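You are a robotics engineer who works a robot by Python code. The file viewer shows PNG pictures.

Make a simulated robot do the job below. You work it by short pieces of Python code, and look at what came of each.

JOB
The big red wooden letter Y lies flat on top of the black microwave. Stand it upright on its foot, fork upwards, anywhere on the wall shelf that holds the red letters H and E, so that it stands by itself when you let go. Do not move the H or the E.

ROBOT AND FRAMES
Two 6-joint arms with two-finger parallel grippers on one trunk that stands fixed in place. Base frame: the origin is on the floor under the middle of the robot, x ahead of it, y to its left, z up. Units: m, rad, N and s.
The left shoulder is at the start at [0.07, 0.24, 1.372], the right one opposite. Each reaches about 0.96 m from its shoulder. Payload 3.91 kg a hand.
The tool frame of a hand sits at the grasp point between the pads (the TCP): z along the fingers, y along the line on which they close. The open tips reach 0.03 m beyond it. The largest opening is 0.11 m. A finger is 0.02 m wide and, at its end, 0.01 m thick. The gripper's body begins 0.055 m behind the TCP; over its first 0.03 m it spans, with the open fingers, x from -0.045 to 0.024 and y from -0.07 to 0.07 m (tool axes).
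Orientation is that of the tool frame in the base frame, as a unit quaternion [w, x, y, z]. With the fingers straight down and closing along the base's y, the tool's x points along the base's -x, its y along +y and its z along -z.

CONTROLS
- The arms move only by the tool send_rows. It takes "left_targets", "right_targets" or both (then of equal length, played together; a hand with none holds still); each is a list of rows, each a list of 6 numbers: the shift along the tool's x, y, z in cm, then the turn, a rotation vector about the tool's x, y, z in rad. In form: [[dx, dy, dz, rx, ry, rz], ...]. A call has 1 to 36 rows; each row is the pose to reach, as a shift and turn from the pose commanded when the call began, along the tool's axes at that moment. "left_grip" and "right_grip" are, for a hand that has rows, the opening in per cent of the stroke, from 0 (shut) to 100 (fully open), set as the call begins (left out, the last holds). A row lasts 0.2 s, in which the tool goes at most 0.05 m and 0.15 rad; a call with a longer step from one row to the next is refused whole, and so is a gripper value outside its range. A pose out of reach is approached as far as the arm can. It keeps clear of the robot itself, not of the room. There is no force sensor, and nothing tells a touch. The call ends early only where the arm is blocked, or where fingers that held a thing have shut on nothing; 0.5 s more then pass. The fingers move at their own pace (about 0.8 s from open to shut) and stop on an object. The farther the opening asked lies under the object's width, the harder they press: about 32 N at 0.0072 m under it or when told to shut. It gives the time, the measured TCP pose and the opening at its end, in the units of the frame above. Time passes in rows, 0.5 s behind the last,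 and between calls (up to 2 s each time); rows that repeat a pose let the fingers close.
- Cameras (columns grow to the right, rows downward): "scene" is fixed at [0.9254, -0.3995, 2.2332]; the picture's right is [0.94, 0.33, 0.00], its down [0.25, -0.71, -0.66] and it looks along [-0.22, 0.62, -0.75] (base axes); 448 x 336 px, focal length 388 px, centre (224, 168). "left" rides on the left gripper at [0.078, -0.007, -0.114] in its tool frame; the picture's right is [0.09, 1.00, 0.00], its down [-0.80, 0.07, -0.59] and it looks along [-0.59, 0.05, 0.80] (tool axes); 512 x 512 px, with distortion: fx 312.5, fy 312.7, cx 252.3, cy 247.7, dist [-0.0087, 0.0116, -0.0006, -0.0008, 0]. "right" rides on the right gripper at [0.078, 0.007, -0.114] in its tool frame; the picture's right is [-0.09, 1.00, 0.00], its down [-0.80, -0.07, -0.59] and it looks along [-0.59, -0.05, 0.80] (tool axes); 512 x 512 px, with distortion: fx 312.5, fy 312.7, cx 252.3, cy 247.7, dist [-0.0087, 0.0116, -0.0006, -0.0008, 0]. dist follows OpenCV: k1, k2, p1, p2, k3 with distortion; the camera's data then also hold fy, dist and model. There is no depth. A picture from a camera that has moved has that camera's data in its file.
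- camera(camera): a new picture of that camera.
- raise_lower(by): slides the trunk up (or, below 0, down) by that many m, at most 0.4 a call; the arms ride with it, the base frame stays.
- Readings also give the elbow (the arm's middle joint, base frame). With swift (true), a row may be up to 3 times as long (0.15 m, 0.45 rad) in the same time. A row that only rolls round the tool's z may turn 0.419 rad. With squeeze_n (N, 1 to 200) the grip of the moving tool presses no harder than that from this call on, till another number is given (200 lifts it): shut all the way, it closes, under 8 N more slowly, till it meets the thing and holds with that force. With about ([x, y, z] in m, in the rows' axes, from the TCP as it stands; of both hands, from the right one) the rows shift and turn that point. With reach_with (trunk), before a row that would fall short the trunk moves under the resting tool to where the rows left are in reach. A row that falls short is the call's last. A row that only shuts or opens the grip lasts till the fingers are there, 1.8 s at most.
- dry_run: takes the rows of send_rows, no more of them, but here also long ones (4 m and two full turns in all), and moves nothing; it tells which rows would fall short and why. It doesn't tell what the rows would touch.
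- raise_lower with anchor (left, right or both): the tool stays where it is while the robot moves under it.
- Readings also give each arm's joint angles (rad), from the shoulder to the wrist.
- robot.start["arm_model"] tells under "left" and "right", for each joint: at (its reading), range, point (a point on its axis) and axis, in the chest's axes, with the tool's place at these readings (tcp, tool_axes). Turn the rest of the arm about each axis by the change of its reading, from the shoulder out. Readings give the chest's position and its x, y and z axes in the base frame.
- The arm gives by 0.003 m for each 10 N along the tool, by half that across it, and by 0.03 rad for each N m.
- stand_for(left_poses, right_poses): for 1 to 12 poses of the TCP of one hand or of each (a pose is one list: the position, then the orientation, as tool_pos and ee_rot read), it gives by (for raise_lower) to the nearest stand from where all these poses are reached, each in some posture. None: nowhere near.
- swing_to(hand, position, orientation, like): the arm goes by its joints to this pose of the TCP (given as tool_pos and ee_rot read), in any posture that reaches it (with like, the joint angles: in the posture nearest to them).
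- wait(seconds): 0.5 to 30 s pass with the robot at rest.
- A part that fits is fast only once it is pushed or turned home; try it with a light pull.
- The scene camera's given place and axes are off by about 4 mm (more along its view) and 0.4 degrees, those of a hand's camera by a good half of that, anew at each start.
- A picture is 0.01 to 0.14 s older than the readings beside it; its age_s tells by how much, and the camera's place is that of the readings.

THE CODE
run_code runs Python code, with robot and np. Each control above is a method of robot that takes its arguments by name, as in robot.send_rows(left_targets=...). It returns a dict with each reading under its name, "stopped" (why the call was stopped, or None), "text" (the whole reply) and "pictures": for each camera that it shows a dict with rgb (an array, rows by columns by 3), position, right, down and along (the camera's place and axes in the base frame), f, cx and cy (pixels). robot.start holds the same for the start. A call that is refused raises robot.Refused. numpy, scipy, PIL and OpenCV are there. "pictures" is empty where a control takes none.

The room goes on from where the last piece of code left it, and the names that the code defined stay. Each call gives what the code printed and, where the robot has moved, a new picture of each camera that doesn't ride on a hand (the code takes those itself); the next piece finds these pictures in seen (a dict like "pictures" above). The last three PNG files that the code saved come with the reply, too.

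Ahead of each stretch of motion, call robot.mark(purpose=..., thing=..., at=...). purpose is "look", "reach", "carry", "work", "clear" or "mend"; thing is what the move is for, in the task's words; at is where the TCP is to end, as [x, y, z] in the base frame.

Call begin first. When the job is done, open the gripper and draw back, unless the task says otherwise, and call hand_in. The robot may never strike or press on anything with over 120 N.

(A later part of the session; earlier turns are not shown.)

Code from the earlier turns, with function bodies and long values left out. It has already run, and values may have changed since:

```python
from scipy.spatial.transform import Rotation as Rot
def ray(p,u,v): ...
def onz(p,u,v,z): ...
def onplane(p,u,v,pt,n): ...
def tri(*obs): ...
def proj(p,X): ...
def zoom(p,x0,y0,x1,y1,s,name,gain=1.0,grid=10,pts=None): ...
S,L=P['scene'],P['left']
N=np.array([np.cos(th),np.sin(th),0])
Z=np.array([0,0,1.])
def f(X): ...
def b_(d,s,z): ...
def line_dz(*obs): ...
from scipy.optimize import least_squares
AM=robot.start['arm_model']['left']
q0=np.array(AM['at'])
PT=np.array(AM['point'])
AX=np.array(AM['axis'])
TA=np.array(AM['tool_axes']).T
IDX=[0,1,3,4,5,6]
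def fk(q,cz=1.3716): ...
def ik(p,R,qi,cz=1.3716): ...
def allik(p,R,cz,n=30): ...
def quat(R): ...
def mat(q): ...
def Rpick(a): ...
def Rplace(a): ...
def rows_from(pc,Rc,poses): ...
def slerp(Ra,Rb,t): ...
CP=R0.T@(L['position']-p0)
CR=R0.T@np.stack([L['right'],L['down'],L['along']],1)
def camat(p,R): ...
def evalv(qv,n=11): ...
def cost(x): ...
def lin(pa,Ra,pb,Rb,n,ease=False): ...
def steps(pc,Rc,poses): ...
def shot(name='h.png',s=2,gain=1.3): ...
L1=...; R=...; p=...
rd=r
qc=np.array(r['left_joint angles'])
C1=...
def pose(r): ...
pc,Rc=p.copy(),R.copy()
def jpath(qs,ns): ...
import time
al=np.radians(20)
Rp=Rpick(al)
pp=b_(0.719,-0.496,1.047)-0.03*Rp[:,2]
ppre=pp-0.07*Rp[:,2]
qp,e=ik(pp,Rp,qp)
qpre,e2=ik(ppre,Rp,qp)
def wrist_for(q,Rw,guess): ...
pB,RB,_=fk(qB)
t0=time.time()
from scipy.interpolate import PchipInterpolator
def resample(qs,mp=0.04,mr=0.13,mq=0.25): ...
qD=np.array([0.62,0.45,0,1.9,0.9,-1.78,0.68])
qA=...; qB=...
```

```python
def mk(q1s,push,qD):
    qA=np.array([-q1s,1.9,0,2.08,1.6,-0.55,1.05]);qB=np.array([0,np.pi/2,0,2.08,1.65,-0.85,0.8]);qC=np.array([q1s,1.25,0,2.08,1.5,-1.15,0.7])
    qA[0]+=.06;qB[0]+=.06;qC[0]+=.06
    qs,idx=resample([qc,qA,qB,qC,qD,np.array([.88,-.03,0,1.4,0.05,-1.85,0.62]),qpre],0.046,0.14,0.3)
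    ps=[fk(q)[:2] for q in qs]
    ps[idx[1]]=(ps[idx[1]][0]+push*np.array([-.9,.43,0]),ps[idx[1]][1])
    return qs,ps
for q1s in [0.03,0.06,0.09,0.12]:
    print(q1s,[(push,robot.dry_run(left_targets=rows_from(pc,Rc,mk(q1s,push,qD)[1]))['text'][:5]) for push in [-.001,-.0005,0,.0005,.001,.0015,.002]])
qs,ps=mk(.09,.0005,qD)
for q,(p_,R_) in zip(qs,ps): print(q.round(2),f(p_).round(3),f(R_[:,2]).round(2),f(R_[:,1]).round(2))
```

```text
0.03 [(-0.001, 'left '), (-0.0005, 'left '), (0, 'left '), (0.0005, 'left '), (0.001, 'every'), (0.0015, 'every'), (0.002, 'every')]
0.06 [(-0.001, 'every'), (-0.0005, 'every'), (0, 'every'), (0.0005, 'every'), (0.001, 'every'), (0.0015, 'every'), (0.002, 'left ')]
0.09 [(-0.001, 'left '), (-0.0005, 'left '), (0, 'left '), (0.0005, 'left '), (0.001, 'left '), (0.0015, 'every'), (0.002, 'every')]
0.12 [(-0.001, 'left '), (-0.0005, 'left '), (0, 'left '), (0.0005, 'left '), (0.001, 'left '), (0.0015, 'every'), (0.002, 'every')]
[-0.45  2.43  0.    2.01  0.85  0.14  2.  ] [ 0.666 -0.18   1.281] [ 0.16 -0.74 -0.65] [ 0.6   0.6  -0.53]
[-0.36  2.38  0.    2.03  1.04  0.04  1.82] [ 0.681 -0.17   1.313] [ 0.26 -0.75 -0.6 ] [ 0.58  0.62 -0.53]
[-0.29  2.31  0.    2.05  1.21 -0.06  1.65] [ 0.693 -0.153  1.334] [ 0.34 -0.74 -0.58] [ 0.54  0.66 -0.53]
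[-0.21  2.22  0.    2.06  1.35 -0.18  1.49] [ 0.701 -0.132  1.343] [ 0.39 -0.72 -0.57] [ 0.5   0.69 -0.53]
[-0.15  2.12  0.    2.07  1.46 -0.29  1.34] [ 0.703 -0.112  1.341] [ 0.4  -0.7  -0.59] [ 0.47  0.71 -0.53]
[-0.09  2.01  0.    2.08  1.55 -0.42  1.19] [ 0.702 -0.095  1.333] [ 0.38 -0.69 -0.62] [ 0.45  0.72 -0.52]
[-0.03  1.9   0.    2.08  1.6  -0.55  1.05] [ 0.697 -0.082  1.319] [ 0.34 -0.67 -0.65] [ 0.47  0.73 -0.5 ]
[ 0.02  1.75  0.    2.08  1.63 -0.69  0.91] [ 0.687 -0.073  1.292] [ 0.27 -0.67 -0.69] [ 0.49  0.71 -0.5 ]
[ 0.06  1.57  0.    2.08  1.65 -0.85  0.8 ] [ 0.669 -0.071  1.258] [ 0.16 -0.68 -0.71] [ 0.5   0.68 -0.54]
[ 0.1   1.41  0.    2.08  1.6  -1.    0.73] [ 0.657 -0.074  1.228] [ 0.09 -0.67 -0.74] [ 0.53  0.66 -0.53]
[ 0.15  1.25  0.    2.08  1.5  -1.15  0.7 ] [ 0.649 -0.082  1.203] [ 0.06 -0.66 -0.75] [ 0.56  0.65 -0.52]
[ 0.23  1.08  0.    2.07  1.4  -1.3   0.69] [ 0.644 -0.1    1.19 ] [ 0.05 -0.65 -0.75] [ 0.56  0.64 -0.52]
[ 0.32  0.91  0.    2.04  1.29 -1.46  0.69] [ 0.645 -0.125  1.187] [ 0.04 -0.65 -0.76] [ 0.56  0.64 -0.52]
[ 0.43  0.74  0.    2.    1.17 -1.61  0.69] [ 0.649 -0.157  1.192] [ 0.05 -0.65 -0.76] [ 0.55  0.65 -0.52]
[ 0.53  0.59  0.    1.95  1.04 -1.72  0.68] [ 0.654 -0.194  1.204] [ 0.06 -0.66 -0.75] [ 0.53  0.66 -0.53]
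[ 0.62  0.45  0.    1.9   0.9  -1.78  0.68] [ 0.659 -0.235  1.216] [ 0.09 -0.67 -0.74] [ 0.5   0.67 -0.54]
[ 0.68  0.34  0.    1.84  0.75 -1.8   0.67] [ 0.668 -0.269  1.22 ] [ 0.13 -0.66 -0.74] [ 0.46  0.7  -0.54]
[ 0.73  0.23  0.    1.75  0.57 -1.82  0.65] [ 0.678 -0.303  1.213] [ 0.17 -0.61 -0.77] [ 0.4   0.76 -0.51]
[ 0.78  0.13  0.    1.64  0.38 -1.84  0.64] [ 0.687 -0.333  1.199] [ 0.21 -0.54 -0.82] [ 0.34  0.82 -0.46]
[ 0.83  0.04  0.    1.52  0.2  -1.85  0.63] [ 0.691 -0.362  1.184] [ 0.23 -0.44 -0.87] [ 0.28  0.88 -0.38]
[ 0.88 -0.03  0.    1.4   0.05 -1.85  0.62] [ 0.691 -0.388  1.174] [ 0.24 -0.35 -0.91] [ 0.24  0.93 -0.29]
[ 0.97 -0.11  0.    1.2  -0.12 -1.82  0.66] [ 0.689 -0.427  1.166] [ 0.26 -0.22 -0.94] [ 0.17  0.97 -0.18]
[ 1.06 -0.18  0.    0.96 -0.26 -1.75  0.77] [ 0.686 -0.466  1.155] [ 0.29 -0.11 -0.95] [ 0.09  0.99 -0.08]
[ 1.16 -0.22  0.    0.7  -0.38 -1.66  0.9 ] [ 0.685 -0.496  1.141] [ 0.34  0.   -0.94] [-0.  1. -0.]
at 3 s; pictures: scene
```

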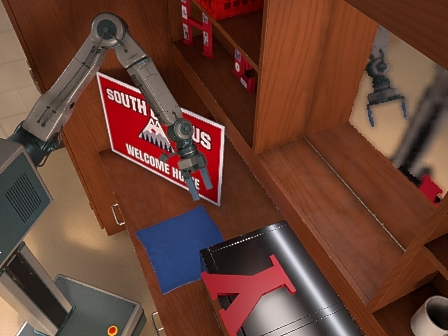

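```python
AXn=AX/np.maximum(np.linalg.norm(AX,axis=1,keepdims=True),1e-9)
def fkv(Q,cz=1.3716):
    n=len(Q);R=np.tile(np.eye(3),(n,1,1));t=np.zeros((n,3));pts=[]
    for i in range(7):
        pts.append(R@PT[i]+t)
        if i==2: continue
        Ri=Rot.from_rotvec(np.outer(Q[:,i]-q0[i],AXn[i])).as_matrix()
        t=t+np.einsum('nij,nj->ni',R,PT[i]-Ri@PT[i]);R=R@Ri
    c=np.array([0.0023,-0.0017,cz])
    return R@np.array(AM['tcp'])+t+c,R@TA,np.stack(pts,1)+c
def smooth(Qi,ks,slope):
    def full(x):
        Q=Qi.copy();Q[1:-1][:,IDX]=x.reshape(-1,6);return Q
    def res(x):
        Q=full(x);p,R,_=fkv(Q)
        w=Rot.from_matrix(R[1:]@R[:-1].transpose(0,2,1)).as_rotvec()
        return np.r_[np.diff(p,axis=0).ravel(),2*np.diff(p,2,axis=0).ravel(),.25*w.ravel(),.3*np.diff(w,axis=0).ravel(),.12*np.diff(Q,axis=0).ravel(),.2*np.diff(Q,2,axis=0).ravel(),
          10*(Q[ks,1]-np.pi/2),3*(np.diff(Q[ks-1:ks+2,0])+slope*np.diff(Q[ks-1:ks+2,1])),3*np.maximum(0,-1.86-Q[:,5]),3*np.maximum(0,Q[:,3]-2.25),3*np.maximum(0,p@N-.70),3*np.maximum(0,1.17-p[:-4,2])]
    return full(least_squares(res,Qi[1:-1][:,IDX].ravel(),max_nfev=40).x)
Qi=np.array([qc]+qs);opts={}
for slope in [.15,.22,.3]:
    Q=smooth(Qi,8,slope);opts[slope]=Q;out=[]
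    for push in [-.001,-.0005,0,.0005,.001,.0015,.002,.0025]:
        ps=[fk(q)[:2] for q in Q[1:]];ps[7]=(ps[7][0]+push*np.array([-.9,.43,0]),ps[7][1])
        out.append((push,robot.dry_run(left_targets=rows_from(pc,Rc,ps))['text'][:5]))
    print(slope,steps(pc,Rc,ps),out)
for q in opts[.22]: p_,R_,pts=fk(q);print(q.round(2),f(p_).round(3),f(R_[:,2]).round(2),f(pts[3]).round(2))
```

```text
0.15 (np.float64(0.032603051140936756), 0.09650676489741103) [(-0.001, 'left '), (-0.0005, 'left '), (0, 'left '), (0.0005, 'left '), (0.001, 'every'), (0.0015, 'every'), (0.002, 'every'), (0.0025, 'every')]
0.22 (np.float64(0.03217814888460017), 0.0951688009948178) [(-0.001, 'left '), (-0.0005, 'left '), (0, 'left '), (0.0005, 'left '), (0.001, 'every'), (0.0015, 'every'), (0.002, 'every'), (0.0025, 'every')]
0.3 (np.float64(0.03178676831366969), 0.0933107425370424) [(-0.001, 'left '), (-0.0005, 'left '), (0, 'left '), (0.0005, 'left '), (0.001, 'every'), (0.0015, 'every'), (0.002, 'every'), (0.0025, 'every')]
[-0.54  2.45  0.    1.99  0.63  0.22  2.18] [ 0.65  -0.178  1.239] [ 0.05 -0.69 -0.72] [0.53 0.18 1.63]
[-0.5   2.37  0.    2.05  0.68  0.13  2.1 ] [ 0.648 -0.164  1.241] [ 0.1  -0.72 -0.69] [0.53 0.21 1.62]
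[-0.45  2.28  0.    2.1   0.73  0.04  2.01] [ 0.647 -0.152  1.242] [ 0.15 -0.74 -0.66] [0.53 0.25 1.6 ]
[-0.41  2.18  0.    2.14  0.77 -0.05  1.93] [ 0.645 -0.139  1.243] [ 0.19 -0.75 -0.63] [0.53 0.28 1.58]
[-0.36  2.07  0.    2.18  0.81 -0.14  1.84] [ 0.644 -0.128  1.243] [ 0.23 -0.76 -0.6 ] [0.53 0.31 1.55]
[-0.3   1.96  0.    2.21  0.84 -0.24  1.75] [ 0.643 -0.119  1.243] [ 0.27 -0.77 -0.58] [0.53 0.34 1.51]
[-0.25  1.84  0.    2.23  0.87 -0.34  1.66] [ 0.643 -0.111  1.24 ] [ 0.31 -0.77 -0.56] [0.53 0.37 1.47]
[-0.21  1.71  0.    2.25  0.88 -0.43  1.58] [ 0.643 -0.106  1.233] [ 0.33 -0.77 -0.54] [0.53 0.39 1.42]
[-0.17  1.57  0.    2.25  0.86 -0.5   1.5 ] [ 0.645 -0.103  1.221] [ 0.35 -0.78 -0.51] [0.52 0.4  1.37]
[-0.14  1.41  0.    2.25  0.84 -0.59  1.41] [ 0.646 -0.104  1.206] [ 0.38 -0.79 -0.49] [0.51 0.4  1.3 ]
[-0.06  1.22  0.    2.24  0.82 -0.72  1.31] [ 0.649 -0.112  1.196] [ 0.41 -0.78 -0.47] [0.5  0.39 1.23]
[ 0.03  1.04  0.    2.22  0.8  -0.88  1.21] [ 0.654 -0.125  1.188] [ 0.43 -0.77 -0.47] [0.49 0.35 1.16]
[ 0.13  0.86  0.    2.19  0.75 -1.04  1.12] [ 0.66  -0.145  1.182] [ 0.45 -0.75 -0.48] [0.48 0.3  1.11]
[ 0.23  0.7   0.    2.15  0.69 -1.2   1.04] [ 0.667 -0.169  1.178] [ 0.46 -0.73 -0.51] [0.47 0.24 1.07]
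[ 0.32  0.54  0.    2.09  0.6  -1.34  0.97] [ 0.674 -0.196  1.175] [ 0.46 -0.7  -0.55] [0.46 0.18 1.05]
[ 0.41  0.41  0.    2.03  0.5  -1.46  0.9 ] [ 0.68  -0.225  1.173] [ 0.46 -0.66 -0.6 ] [0.45 0.12 1.04]
[ 0.5   0.29  0.    1.94  0.39 -1.56  0.85] [ 0.686 -0.256  1.172] [ 0.45 -0.61 -0.65] [0.45 0.06 1.04]
[ 0.58  0.18  0.    1.85  0.27 -1.64  0.81] [ 0.691 -0.287  1.172] [ 0.44 -0.56 -0.7 ] [0.44 0.01 1.05]
[ 0.66  0.09  0.    1.74  0.15 -1.69  0.77] [ 0.695 -0.319  1.172] [ 0.42 -0.5  -0.76] [ 0.43 -0.04  1.06]
[ 0.74  0.01  0.    1.61  0.03 -1.73  0.76] [ 0.697 -0.351  1.171] [ 0.41 -0.43 -0.81] [ 0.43 -0.08  1.08]
[ 0.82 -0.05  0.    1.47 -0.08 -1.75  0.75] [ 0.698 -0.383  1.168] [ 0.39 -0.35 -0.85] [ 0.43 -0.12  1.11]
[ 0.9  -0.11  0.    1.31 -0.17 -1.75  0.77] [ 0.698 -0.414  1.163] [ 0.37 -0.26 -0.89] [ 0.42 -0.14  1.13]
[ 0.98 -0.15  0.    1.13 -0.26 -1.73  0.8 ] [ 0.696 -0.443  1.156] [ 0.35 -0.17 -0.92] [ 0.42 -0.17  1.16]
[ 1.06 -0.19  0.    0.93 -0.32 -1.71  0.84] [ 0.691 -0.471  1.149] [ 0.34 -0.08 -0.94] [ 0.42 -0.19  1.19]
[ 1.16 -0.22  0.    0.7  -0.38 -1.66  0.9 ] [ 0.685 -0.496  1.141] [ 0.34  0.   -0.94] [ 0.42 -0.21  1.23]
at 3 s; pictures: scene
```

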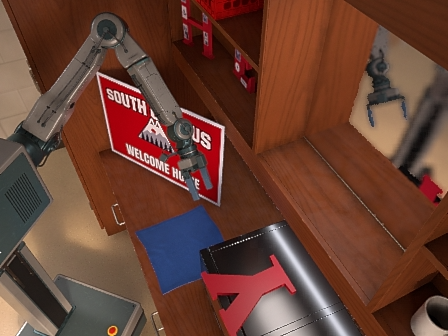

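```python
def go(poses,grip=None,**kw):
    global pc,Rc,rd
    a=dict(left_targets=rows_from(pc,Rc,poses),**kw)
    if grip is not None: a['left_grip']=grip
    rd=robot.send_rows(**a)
    pm,Rm=pose(rd)
    pc,Rc=poses[-1]
    print('stopped',rd['stopped'],'t',rd['t'],'tcp dsz',f(pm),'err',f(pm-pc),'rot err',f(Rot.from_matrix(Rm@Rc.T).as_rotvec()),'open',rd['left_opening'],'q',rd['left_joint angles'],'chest',rd['chest position'])
    if rd['stopped'] or np.linalg.norm(pm-pc)>.006: print(rd['text'])
    return rd
Q=opts[.22];ps=[fk(q)[:2] for q in Q[1:]];ps[7]=(ps[7][0]+.0017*np.array([-.9,.43,0]),ps[7][1])
t=robot.dry_run(left_targets=rows_from(pc,Rc,ps+lin(ppre,Rp,pp,Rp,3)))['text'];print(t)
if t.startswith('every'):
    robot.mark(purpose='reach',thing='red wooden letter Y',at=[float(x) for x in pp])
    go(ps);L2=shot()
```

```text
every row is in reach
stopped None t 8.8 tcp dsz [ 0.6855 -0.4956  1.1415] err [0.0007 0.0004 0.0005] rot err [0.0019 0.0002 0.0019] open 0.1103 q [1.152, -0.223, 0.0, 0.733, -0.38, -1.677, 0.895] chest [0.0037, -0.0026, 1.3717]
at 9 s; pictures: scene, h.png
```

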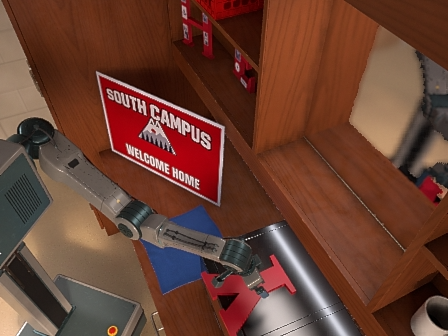

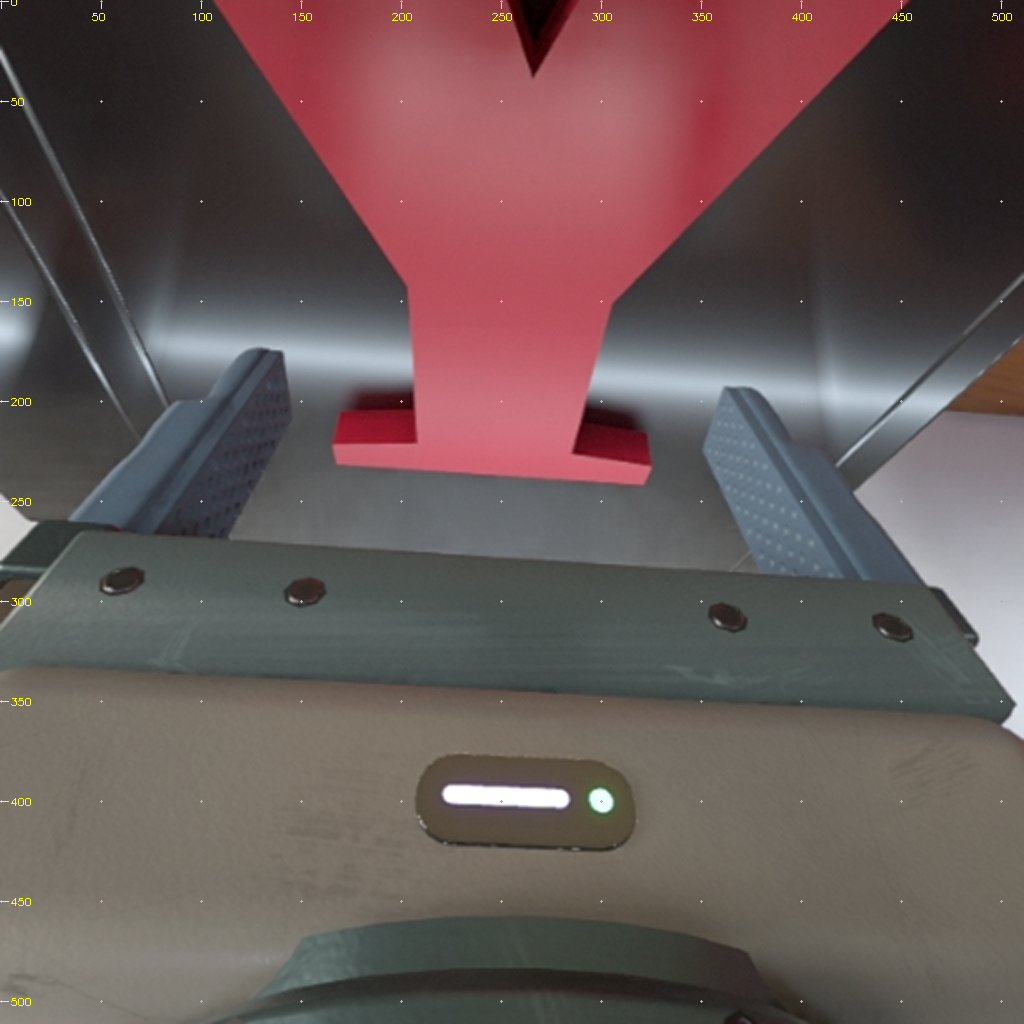

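```python
zoom(L2,120,130,240,245,9,'a.png',1.3)
zoom(L2,270,135,390,250,9,'b.png',1.3)
C2={'crotch':(266.2,39),'juncL':(305.8,150.5),'juncR':(203.2,143),'stemL':(286,226),'stemR':(207.8,220.6),'fL1':(325,232.3),'fL':(321.3,242),'fR':(167.3,231.3),'fR1':(165.3,221.6)}
for k,a in C2.items():
    X,e=tri((L2,*a),(L1,*C1[k][0]));print(k,f(X),e,f(onz(L2,*a,1.059)))
pm,Rm=pose(rd)
for u,v,y in [(140.7,175.3,-.055),(145,207,-.055),(361.5,193.3,.055),(351,223.5,.055)]:
    print(Rm.T@(onplane(L2,u,v,pm+Rm[:,1]*y,Rm[:,1])-pm))
```

```text
crotch [ 0.6419 -0.4957  1.0598] [0.0007, 0.0007] [ 0.6431 -0.4957  1.059 ]
juncL [ 0.706  -0.4622  1.0581] [0.0003, 0.0003] [ 0.7049 -0.4625  1.059 ]
juncR [ 0.7037 -0.5279  1.0611] [0.0006, 0.0006] [ 0.7061 -0.5283  1.059 ]
stemL [ 0.7854 -0.4613  1.0588] [0.0001, 0.0001] [ 0.785  -0.4613  1.059 ]
stemR [ 0.7854 -0.5281  1.0594] [0.0002, 0.0002] [ 0.7856 -0.5281  1.059 ]
fL1 [ 0.7908 -0.4255  1.058 ] [0.0002, 0.0002] [ 0.7898 -0.4259  1.059 ]
fL [ 0.8049 -0.425   1.0588] [0.0001, 0.0001] [ 0.8048 -0.4251  1.059 ]
fR [ 0.8045 -0.5646  1.0599] [0.0002, 0.0002] [ 0.8054 -0.5649  1.059 ]
fR1 [ 0.7903 -0.5643  1.0599] [0.0001, 0.0001] [ 0.7914 -0.5646  1.059 ]
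[ 0.011  -0.055   0.0251]
[-0.0062 -0.055   0.0253]
[0.0082 0.055  0.0312]
[-0.0107  0.055   0.0321]
at 9 s; pictures: a.png, b.png
```

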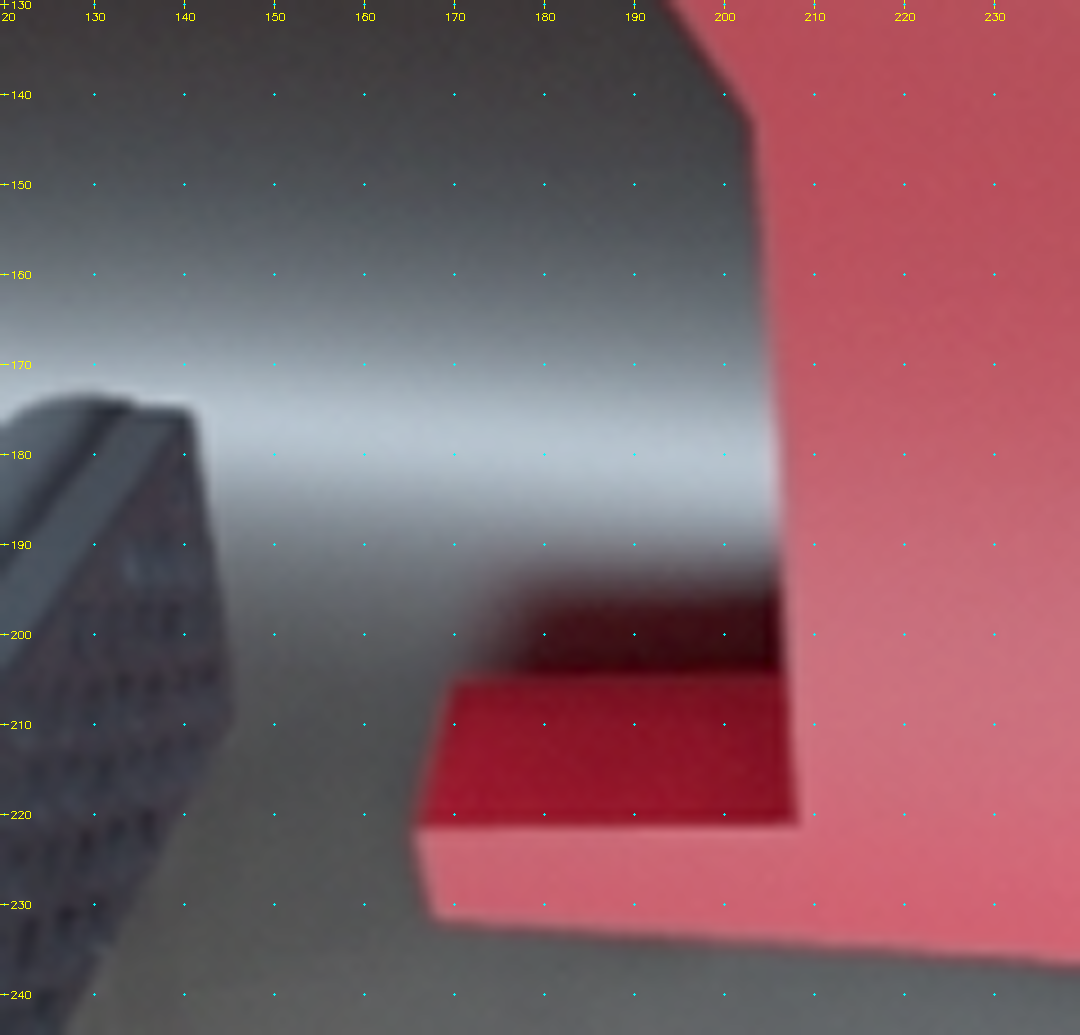

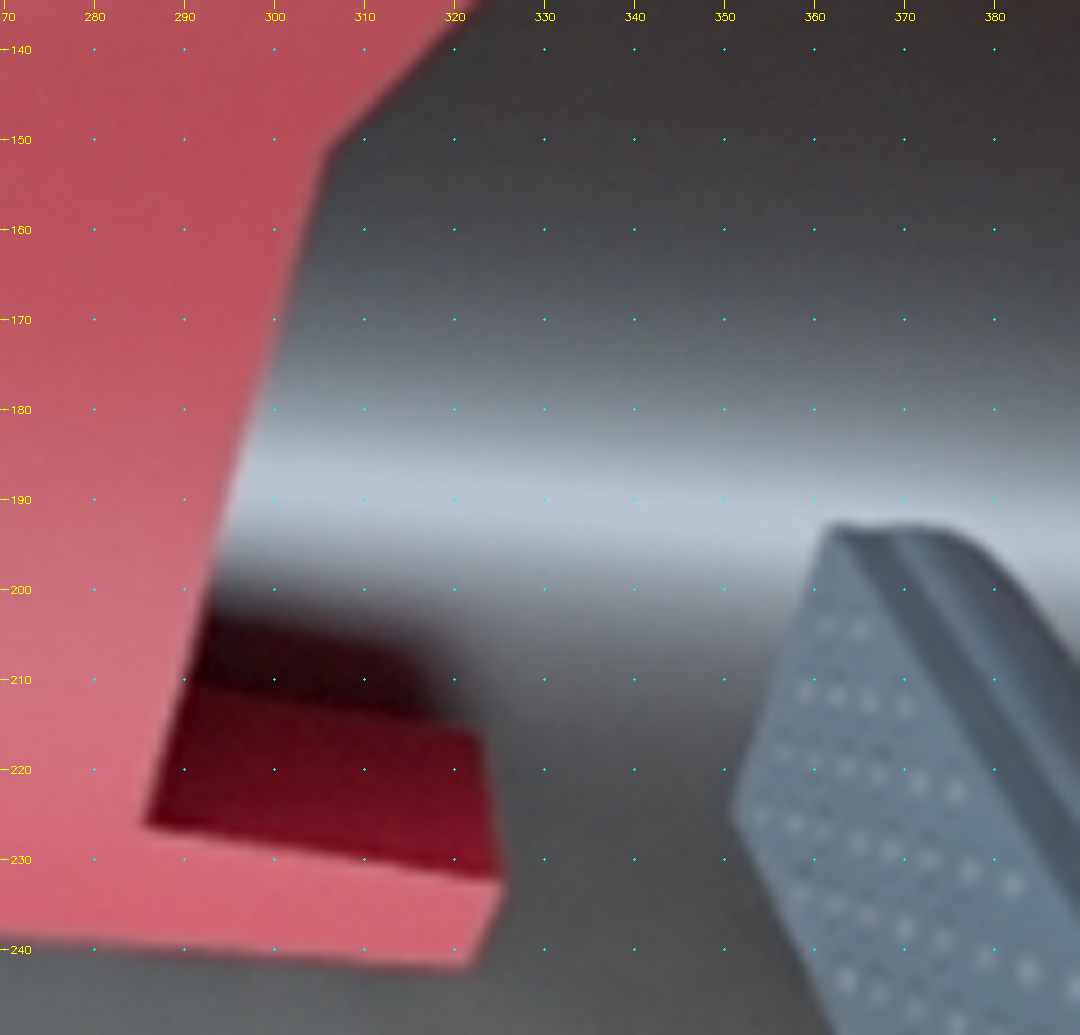

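```python
pp=b_(0.722,-0.4948,1.0452)-0.03*Rp[:,2]
ps=lin(pc,Rc,pp,Rp,5,True)
t=robot.dry_run(left_targets=rows_from(pc,Rc,ps))['text'];print(t)
if t.startswith('every'):
    robot.mark(purpose='reach',thing='red wooden letter Y',at=[float(x) for x in pp])
    go(ps,grip=85);L3=shot()
```

```text
every row is in reach
stopped None t 11.2 tcp dsz [ 0.712  -0.4947  1.0749] err [0.0003 0.0001 0.0015] rot err [ 0.0024  0.0004 -0.0006] open 0.094 q [1.178, -0.183, 0.0, 0.494, -0.354, -1.47, 0.942] chest [0.0037, -0.0018, 1.3716]
at 11 s; pictures: scene, h.png
```

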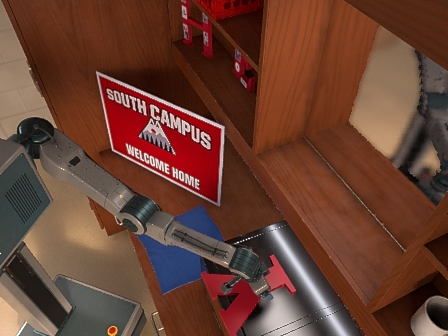

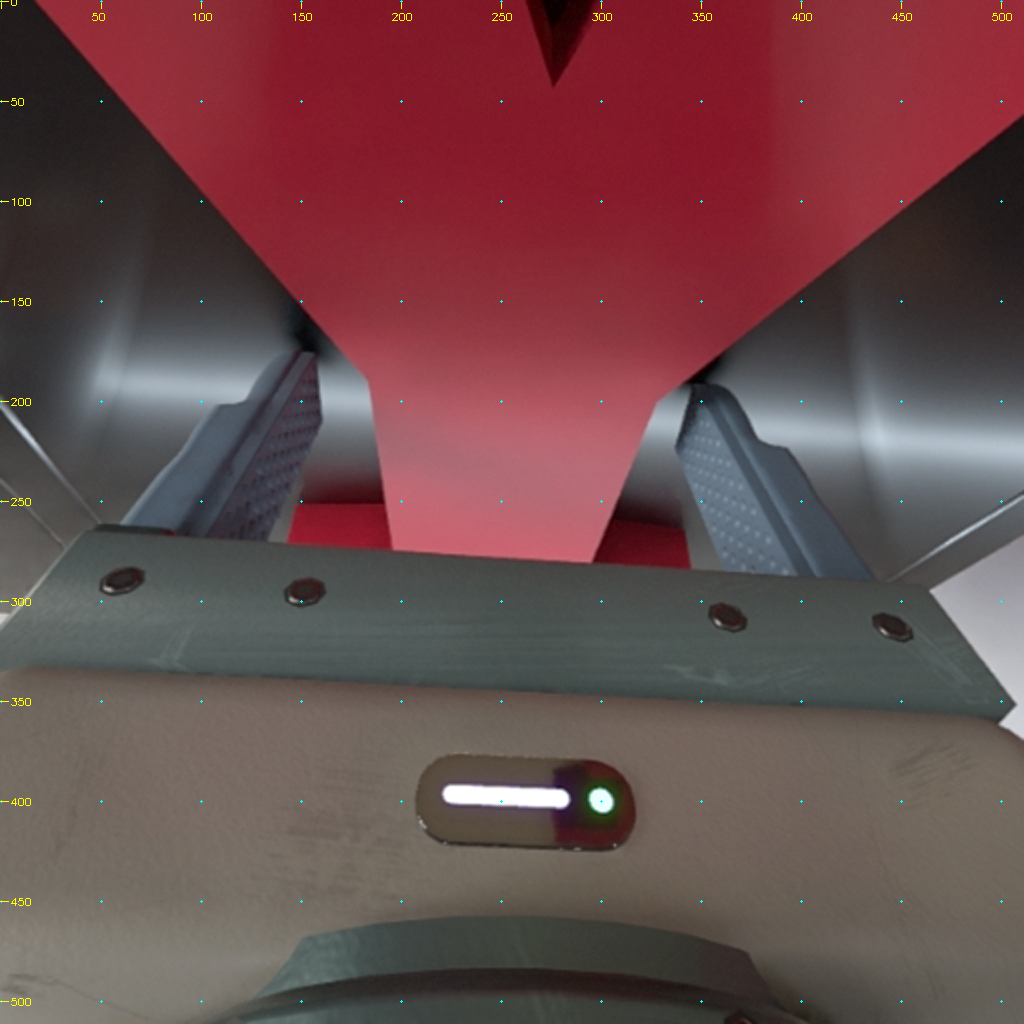

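```python
r=robot.camera(camera='left');print(r['text'][:600])
L3=r['pictures']['left']
def tool_from_cam(c):
    R=np.stack([c['right'],c['down'],c['along']],1)@CR.T;return c['position']-R@CP,R
print(f(tool_from_cam(L3)[0]),f(pc))
zoom(L3,110,130,390,290,4,'a.png',1.6)
for k,a in {'crotch':(276,43.5),'juncL':(327.5,200),'juncR':(183.8,189.5)}.items(): print(k,f(onz(L3,*a,1.059)),f(tri((L3,*a),(L1,*C1[k][0]))[0]))
```

```text
taken
[ 0.7121 -0.4946  1.0745] [ 0.7117 -0.4948  1.0734]
crotch [ 0.6418 -0.4953  1.059 ] [ 0.6413 -0.4953  1.0597]
juncL [ 0.7033 -0.4627  1.059 ] [ 0.7057 -0.4622  1.0578]
juncR [ 0.704  -0.5272  1.059 ] [ 0.7027 -0.5269  1.0608]
at 11 s; pictures: a.png
```

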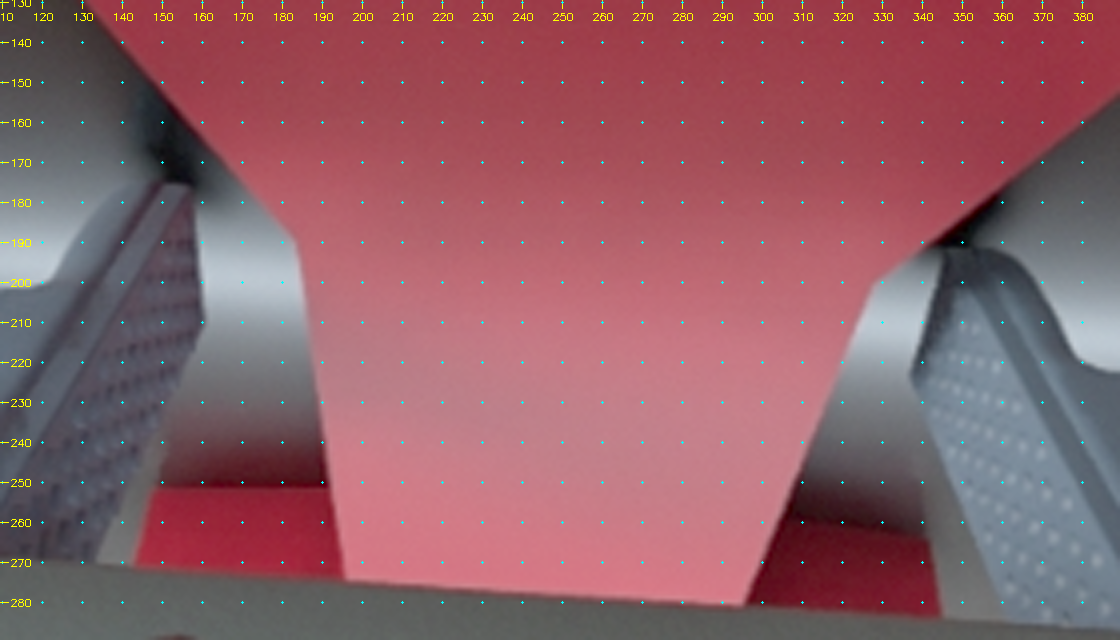

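```python
robot.mark(purpose='reach',thing='red wooden letter Y',at=[float(x) for x in pp])
go([(pp-0.0008*Z,Rp)]*4,grip=0)
L4=shot('a.png')
pg,Rg=tool_from_cam(L4);print(f(pg))
if 0.06<rd['left_opening']<0.07:
    pl=pp+b_(-0.02,0.012,0.06)
    ps=[(pc+b_(-0.02*t**2,0.012*t**2,0.0608*t),Rp) for t in [.08,.25,.5,.78,1]]
    robot.mark(purpose='carry',thing='red wooden letter Y',at=[float(x) for x in b_(0.906,0.01,1.375)])
    go(ps);L5=shot('b.png')
```

```text
stopped None t 12.6 tcp dsz [ 0.7121 -0.4942  1.0745] err [0.0004 0.0006 0.0019] rot err [0.0021 0.0005 0.0012] open 0.0654 q [1.18, -0.182, 0.0, 0.49, -0.353, -1.47, 0.942] chest [0.0036, -0.0022, 1.3717]
[ 0.7115 -0.4946  1.0743]
stopped None t 14.2 tcp dsz [ 0.6915 -0.4823  1.1335] err [-0.0002  0.0005  0.0001] rot err [ 0.0018 -0.0062  0.    ] open 0.0654 q [1.11, -0.209, 0.0, 0.798, -0.382, -1.691, 0.871] chest [0.0041, -0.0018, 1.3716]
at 14 s; pictures: scene, a.png, b.png
```

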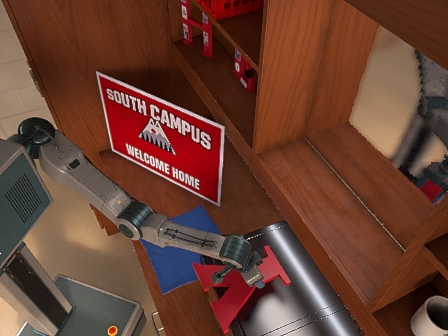

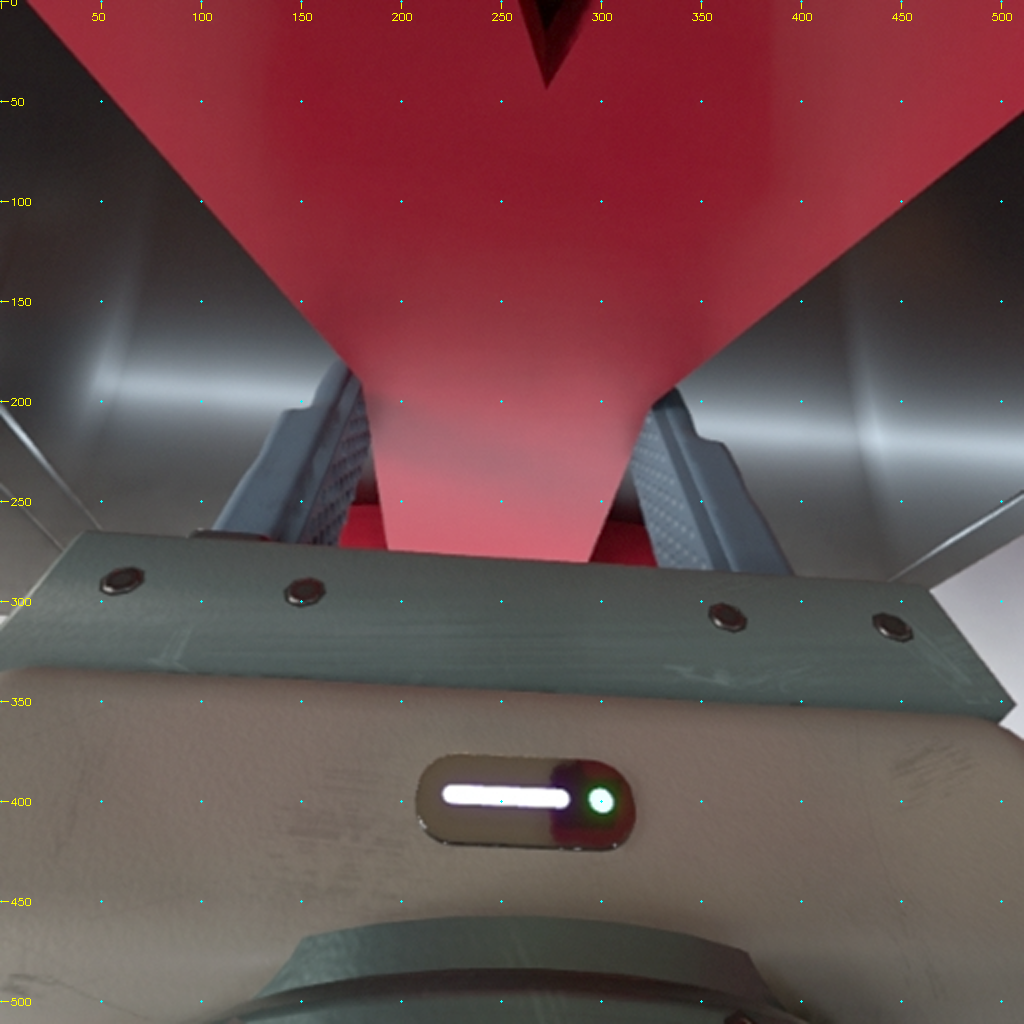

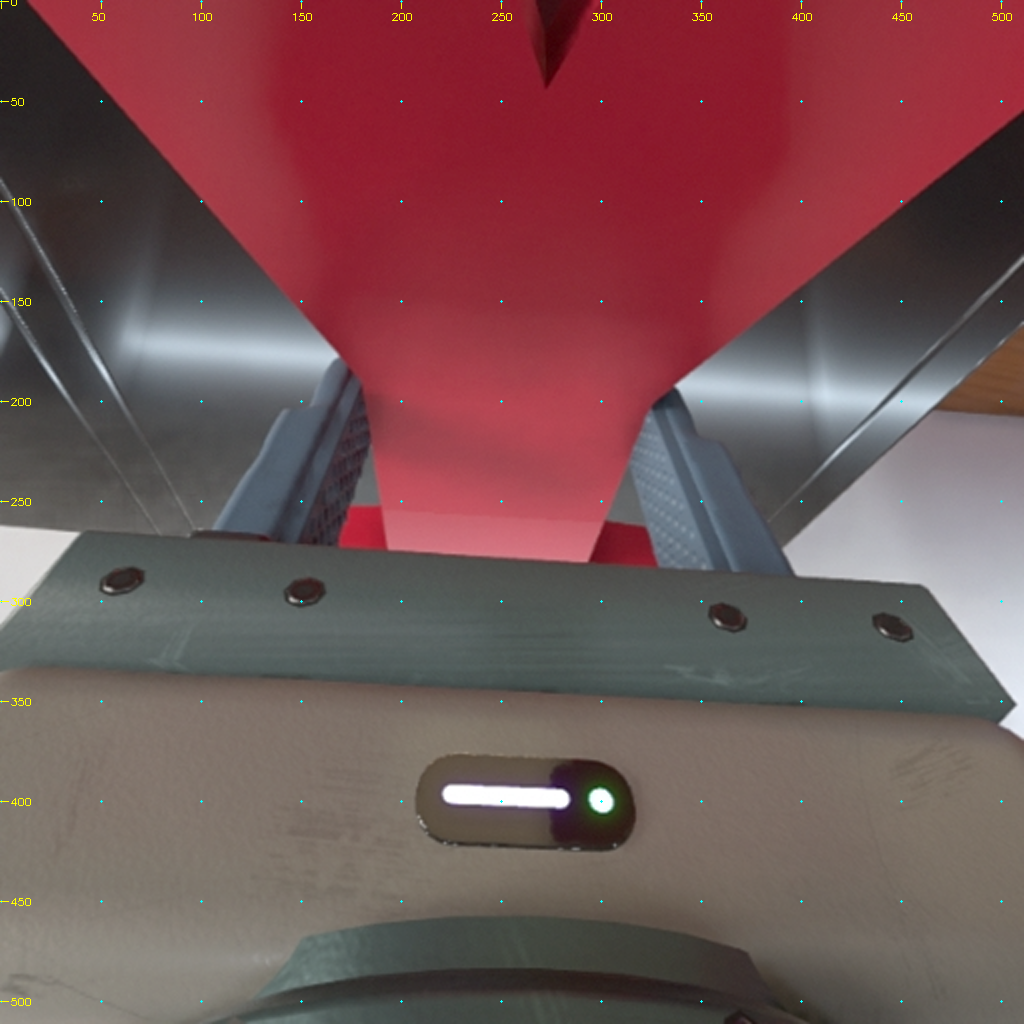

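```python
sc=-0.4957
half=[(0.805,.070),(0.790,.070),(0.785,.0333),(0.705,.0333),(0.576,.105),(0.573,.115),(0.558,.115),(0.558,.02),(0.572,.02),(0.575,.032),(0.642,0)]
outl=[(d,sc+s) for d,s in half]+[(d,sc-s) for d,s in half[-2::-1]]
Yw=np.array([b_(d,s,z) for z in (1.059,1.041) for d,s in outl])
Yt=(Yw-pg)@Rg     # in the tool frame
foot_t=Rg.T@(b_(0.805,sc,1.050)-pg)
up_t=Rg.T@(-N);back_t=Rg.T@(-Z)
def place_pose(d,s,z):
    R=np.stack([Z,N,np.cross(Z,N)],1)@np.stack([up_t,back_t,np.cross(up_t,back_t)],1).T
    U,_,V=np.linalg.svd(R);R=U@V
    return b_(d,s,z)-R@foot_t,R
pe,Re=place_pose(0.80,0.01,1.282+0.028)
qe,e=ik(pe,Re,[.7,.9,0,1.9,.14,-1.5,-2.5]);print(qe,e,f(fk(qe)[2][3]))
for d in [.83,.86,.93]: print(ik(*place_pose(d,0.01,1.282+0.028),qe))
qs0,_=ik(pc,Rc,rd['left_joint angles'])
sgA=np.array([0.5528,0.6733,1.187]);sgn=np.array([0.228,0.9736,0])
def segd(X,A,B):
    u=B-A;t=np.clip(np.einsum('nkj,nj->nk',X-A[:,None],u)/(u*u).sum(1)[:,None],0,1)
    return np.linalg.norm(X-A[:,None]-t[...,None]*u[:,None],axis=2)
def clear(Q):
    p,R,pts=fkv(Q);Y=p[:,None]+np.einsum('nij,kj->nki',R,Yt)
    return p,R,pts,Y,(Y@N).max(1),Y[...,2].min(1),-((Y-sgA)@sgn).max(1),segd(Y,pts[:,3],pts[:,5]).min(1)
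def smooth2(Qi):
    def full(x):
        Q=Qi.copy();Q[1:-1][:,IDX]=x.reshape(-1,6);return Q
    def res(x):
        Q=full(x);p,R,pts,Y,dm,zm,sg,fa=clear(Q)
        w=Rot.from_matrix(R[1:]@R[:-1].transpose(0,2,1)).as_rotvec()
        return np.r_[np.diff(p,axis=0).ravel(),2*np.diff(p,2,axis=0).ravel(),.25*w.ravel(),.3*np.diff(w,axis=0).ravel(),.1*np.diff(Q,axis=0).ravel(),.2*np.diff(Q,2,axis=0).ravel(),
          3*np.maximum(0,-1.85-Q[:,5]),3*np.maximum(0,Q[:,3]-2.3),3*np.maximum(0,-.28-Q[:,1]),3*np.maximum(0,dm-.81),3*np.maximum(0,1.10-zm),3*np.maximum(0,.13-fa)]
    return full(least_squares(res,Qi[1:-1][:,IDX].ravel(),max_nfev=60).x)
Q2=smooth2(np.linspace(qs0,qe,25))
p_,R_,pts,Y,dm,zm,sg,fa=clear(Q2)
for i,q in enumerate(Q2): print(q.round(2),f(p_[i]).round(3),f(R_[i][:,2]).round(2),'fork',f(R_[i]@up_t).round(2),np.round([dm[i],zm[i],sg[i],fa[i]],3))
```

```text
[ 0.6565  0.9435  0.      2.1426  0.1689 -1.8063 -2.4181] 1.222005440453205e-14 [0.5674 0.2415 1.194 ]
(array([ 0.673 ,  0.9327,  0.    ,  2.0549,  0.1602, -1.7323, -2.4482]), np.float64(2.1227150982515197e-09))
(array([ 0.6985,  0.9136,  0.    ,  1.9639,  0.1469, -1.6616, -2.4862]), np.float64(1.0539867469313542e-12))
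(array([ 0.7862,  0.8535,  0.    ,  1.7357,  0.1065, -1.5008, -2.589 ]), np.float64(3.2184989496150575e-15))
[ 1.13 -0.21  0.    0.75 -0.37 -1.67  0.88] [ 0.692 -0.483  1.133] [ 0.34  0.   -0.94] fork [-1.  0. -0.] [0.785 1.1   0.337 0.151]
[ 1.09 -0.21  0.    0.87 -0.44 -1.71  0.72] [ 0.692 -0.469  1.148] [ 0.39  0.01 -0.92] fork [-0.99  0.12 -0.05] [0.795 1.1   0.326 0.136]
[ 1.05 -0.22  0.    0.98 -0.5  -1.74  0.55] [ 0.692 -0.455  1.162] [ 0.45  0.02 -0.89] fork [-0.97  0.23 -0.1 ] [0.802 1.1   0.318 0.129]
[ 1.01 -0.23  0.    1.08 -0.57 -1.76  0.38] [ 0.692 -0.44   1.176] [ 0.5   0.02 -0.87] fork [-0.93  0.34 -0.13] [0.807 1.1   0.312 0.133]
[ 0.97 -0.23  0.    1.19 -0.63 -1.76  0.21] [ 0.691 -0.423  1.188] [ 0.55  0.03 -0.84] fork [-0.88  0.44 -0.16] [0.81  1.099 0.308 0.129]
[ 0.93 -0.24  0.    1.28 -0.68 -1.76  0.03] [ 0.691 -0.406  1.198] [ 0.6   0.03 -0.8 ] fork [-0.82  0.54 -0.17] [0.81  1.099 0.304 0.129]
[ 0.89 -0.24  0.    1.37 -0.73 -1.75 -0.14] [ 0.691 -0.386  1.208] [ 0.64  0.03 -0.77] fork [-0.76  0.63 -0.16] [0.811 1.101 0.301 0.129]
[ 0.85 -0.23  0.    1.46 -0.76 -1.74 -0.31] [ 0.692 -0.366  1.217] [ 0.68  0.03 -0.73] fork [-0.69  0.71 -0.14] [0.81  1.105 0.297 0.132]
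[ 0.82 -0.22  0.    1.54 -0.78 -1.73 -0.48] [ 0.695 -0.345  1.226] [ 0.71  0.04 -0.7 ] fork [-0.61  0.78 -0.1 ] [0.81  1.113 0.281 0.134]
[ 0.8  -0.2   0.    1.61 -0.79 -1.73 -0.65] [ 0.699 -0.323  1.235] [ 0.74  0.04 -0.67] fork [-0.54  0.84 -0.05] [0.81  1.124 0.257 0.129]
[ 0.78 -0.17  0.    1.68 -0.78 -1.73 -0.82] [ 0.703 -0.3    1.244] [ 0.77  0.04 -0.64] fork [-0.47  0.88  0.02] [0.81  1.139 0.233 0.13 ]
[ 0.77 -0.13  0.    1.74 -0.76 -1.74 -0.98] [ 0.708 -0.276  1.254] [ 0.79  0.04 -0.62] fork [-0.4   0.91  0.1 ] [0.81  1.157 0.211 0.137]
[ 0.76 -0.09  0.    1.8  -0.74 -1.75 -1.13] [ 0.714 -0.253  1.265] [ 0.8   0.04 -0.59] fork [-0.33  0.92  0.19] [0.81  1.171 0.192 0.149]
[ 0.75 -0.03  0.    1.85 -0.7  -1.76 -1.28] [ 0.719 -0.229  1.275] [ 0.82  0.04 -0.57] fork [-0.27  0.92  0.28] [0.81  1.174 0.175 0.161]
[ 0.74  0.02  0.    1.9  -0.66 -1.78 -1.43] [ 0.725 -0.206  1.286] [ 0.84  0.04 -0.54] fork [-0.21  0.91  0.37] [0.809 1.178 0.161 0.174]
[ 0.73  0.09  0.    1.95 -0.61 -1.79 -1.56] [ 0.73  -0.182  1.296] [ 0.86  0.04 -0.52] fork [-0.16  0.87  0.46] [0.808 1.184 0.15  0.186]
[ 0.72  0.16  0.    1.99 -0.55 -1.81 -1.69] [ 0.736 -0.159  1.307] [ 0.87  0.03 -0.49] fork [-0.11  0.83  0.55] [0.807 1.19  0.143 0.192]
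[ 0.71  0.24  0.    2.03 -0.48 -1.82 -1.81] [ 0.741 -0.137  1.319] [ 0.89  0.03 -0.46] fork [-0.07  0.76  0.64] [0.806 1.199 0.139 0.192]
[ 0.71  0.32  0.    2.07 -0.41 -1.84 -1.92] [ 0.745 -0.114  1.33 ] [ 0.9   0.02 -0.44] fork [-0.04  0.69  0.72] [0.809 1.209 0.121 0.193]
[ 0.7   0.41  0.    2.1  -0.32 -1.84 -2.02] [ 0.75  -0.093  1.342] [ 0.91  0.01 -0.41] fork [-0.02  0.6   0.8 ] [0.81  1.221 0.098 0.193]
[ 0.69  0.51  0.    2.12 -0.23 -1.85 -2.11] [ 0.755 -0.072  1.354] [ 0.92  0.01 -0.39] fork [-0.01  0.49  0.87] [0.81  1.235 0.079 0.193]
[ 0.68  0.61  0.    2.14 -0.14 -1.85 -2.19] [ 0.76  -0.051  1.366] [ 0.93  0.   -0.37] fork [-0.    0.38  0.92] [0.81  1.25  0.063 0.194]
[ 0.68  0.72  0.    2.14 -0.04 -1.84 -2.27] [ 0.765 -0.031  1.378] [ 0.93 -0.   -0.36] fork [0.   0.26 0.97] [0.81  1.268 0.049 0.194]
[ 0.67  0.83  0.    2.15  0.07 -1.83 -2.35] [ 0.77  -0.011  1.391] [ 0.94 -0.   -0.35] fork [0.   0.13 0.99] [0.81  1.288 0.038 0.194]
[ 0.66  0.94  0.    2.14  0.17 -1.81 -2.42] [0.776 0.009 1.404] [ 0.94 -0.   -0.34] fork [-0. -0.  1.] [0.809 1.31  0.03  0.194]
at 14 s; pictures: none, as the robot has not moved
```

```python
from scipy.interpolate import CubicSpline
ang=np.r_[0,np.cumsum(Rot.from_matrix(R_[1:]@R_[:-1].transpose(0,2,1)).magnitude())]
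w=np.r_[.35,.7,np.ones(23),.75,.5,.25];u=np.cumsum(w)/w.sum()*ang[-1]
ps=[fk(q)[:2] for q in CubicSpline(ang,Q2)(u)]
print(steps(pc,Rc,ps))
t=robot.dry_run(left_targets=rows_from(pc,Rc,ps+[place_pose(.93,.01,1.31),place_pose(.93,.01,1.28)]))['text'];print(t)
if t.startswith('every'):
    robot.mark(purpose='carry',thing='red wooden letter Y',at=[float(x) for x in place_pose(.93,.01,1.282)[0]])
    go(ps);L6=shot('b.png',gain=1.6)
    S6=robot.camera(camera='scene')['pictures']['scene'];zoom(S6,160,0,290,170,7,'a.png',1.5)
```

```text
(np.float64(0.025790585838398532), 0.12778430717241163)
left hand would fall short: row 28 (row 28: joint 5 at its end (1 is at the shoulder); short by 0.006 m and 5.603 rad; another posture of the arm reaches the last pose; with reach_with the robot looks for a place from which the rows are in reach)
at 14 s; pictures: scene
```

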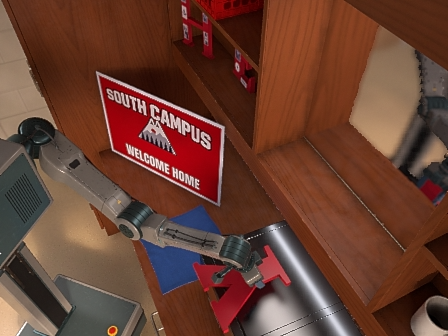

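```python
def rows_from(pc,Rc,poses):
    out=[];prev=np.zeros(3)
    for p,R in poses:
        v=Rot.from_matrix(Rc.T@R).as_rotvec();n=np.linalg.norm(v)
        if n>1e-6:
            v2=v*(1-2*np.pi/n)
            if np.linalg.norm(v2-prev)<np.linalg.norm(v-prev): v=v2
        prev=v;out.append([*map(float,100*Rc.T@(p-pc)),*map(float,v)])
    return out
print(np.array(rows_from(pc,Rc,ps))[-3:])
t=robot.dry_run(left_targets=rows_from(pc,Rc,ps+[place_pose(.93,.01,1.31),place_pose(.93,.01,1.28)]))['text'];print(t)
if t.startswith('every'):
    robot.mark(purpose='carry',thing='red wooden letter Y',at=[float(x) for x in place_pose(.93,.01,1.282)[0]])
    go(ps);L6=shot('b.png',gain=1.6)
    S6=robot.camera(camera='scene')['pictures']['scene'];zoom(S6,160,0,290,170,7,'a.png',1.5)
```

```text
[[-16.4954  47.8262 -21.8023  -1.2874  -0.0671   2.7709]
 [-16.9195  48.7246 -22.2736  -1.3159  -0.0263   2.8221]
 [-17.1298  49.1717 -22.5125  -1.3298  -0.005    2.8476]]
every row is in reach
stopped None t 21.2 tcp dsz [0.7775 0.0082 1.4021] err [ 0.0018 -0.0007 -0.0014] rot err [-0.0036 -0.0003  0.0013] open 0.0654 q [0.653, 0.951, 0.0, 2.147, 0.176, -1.803, -2.403] chest [0.0025, 0.0002, 1.3719]
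at 21 s; pictures: scene, b.png, a.png
```

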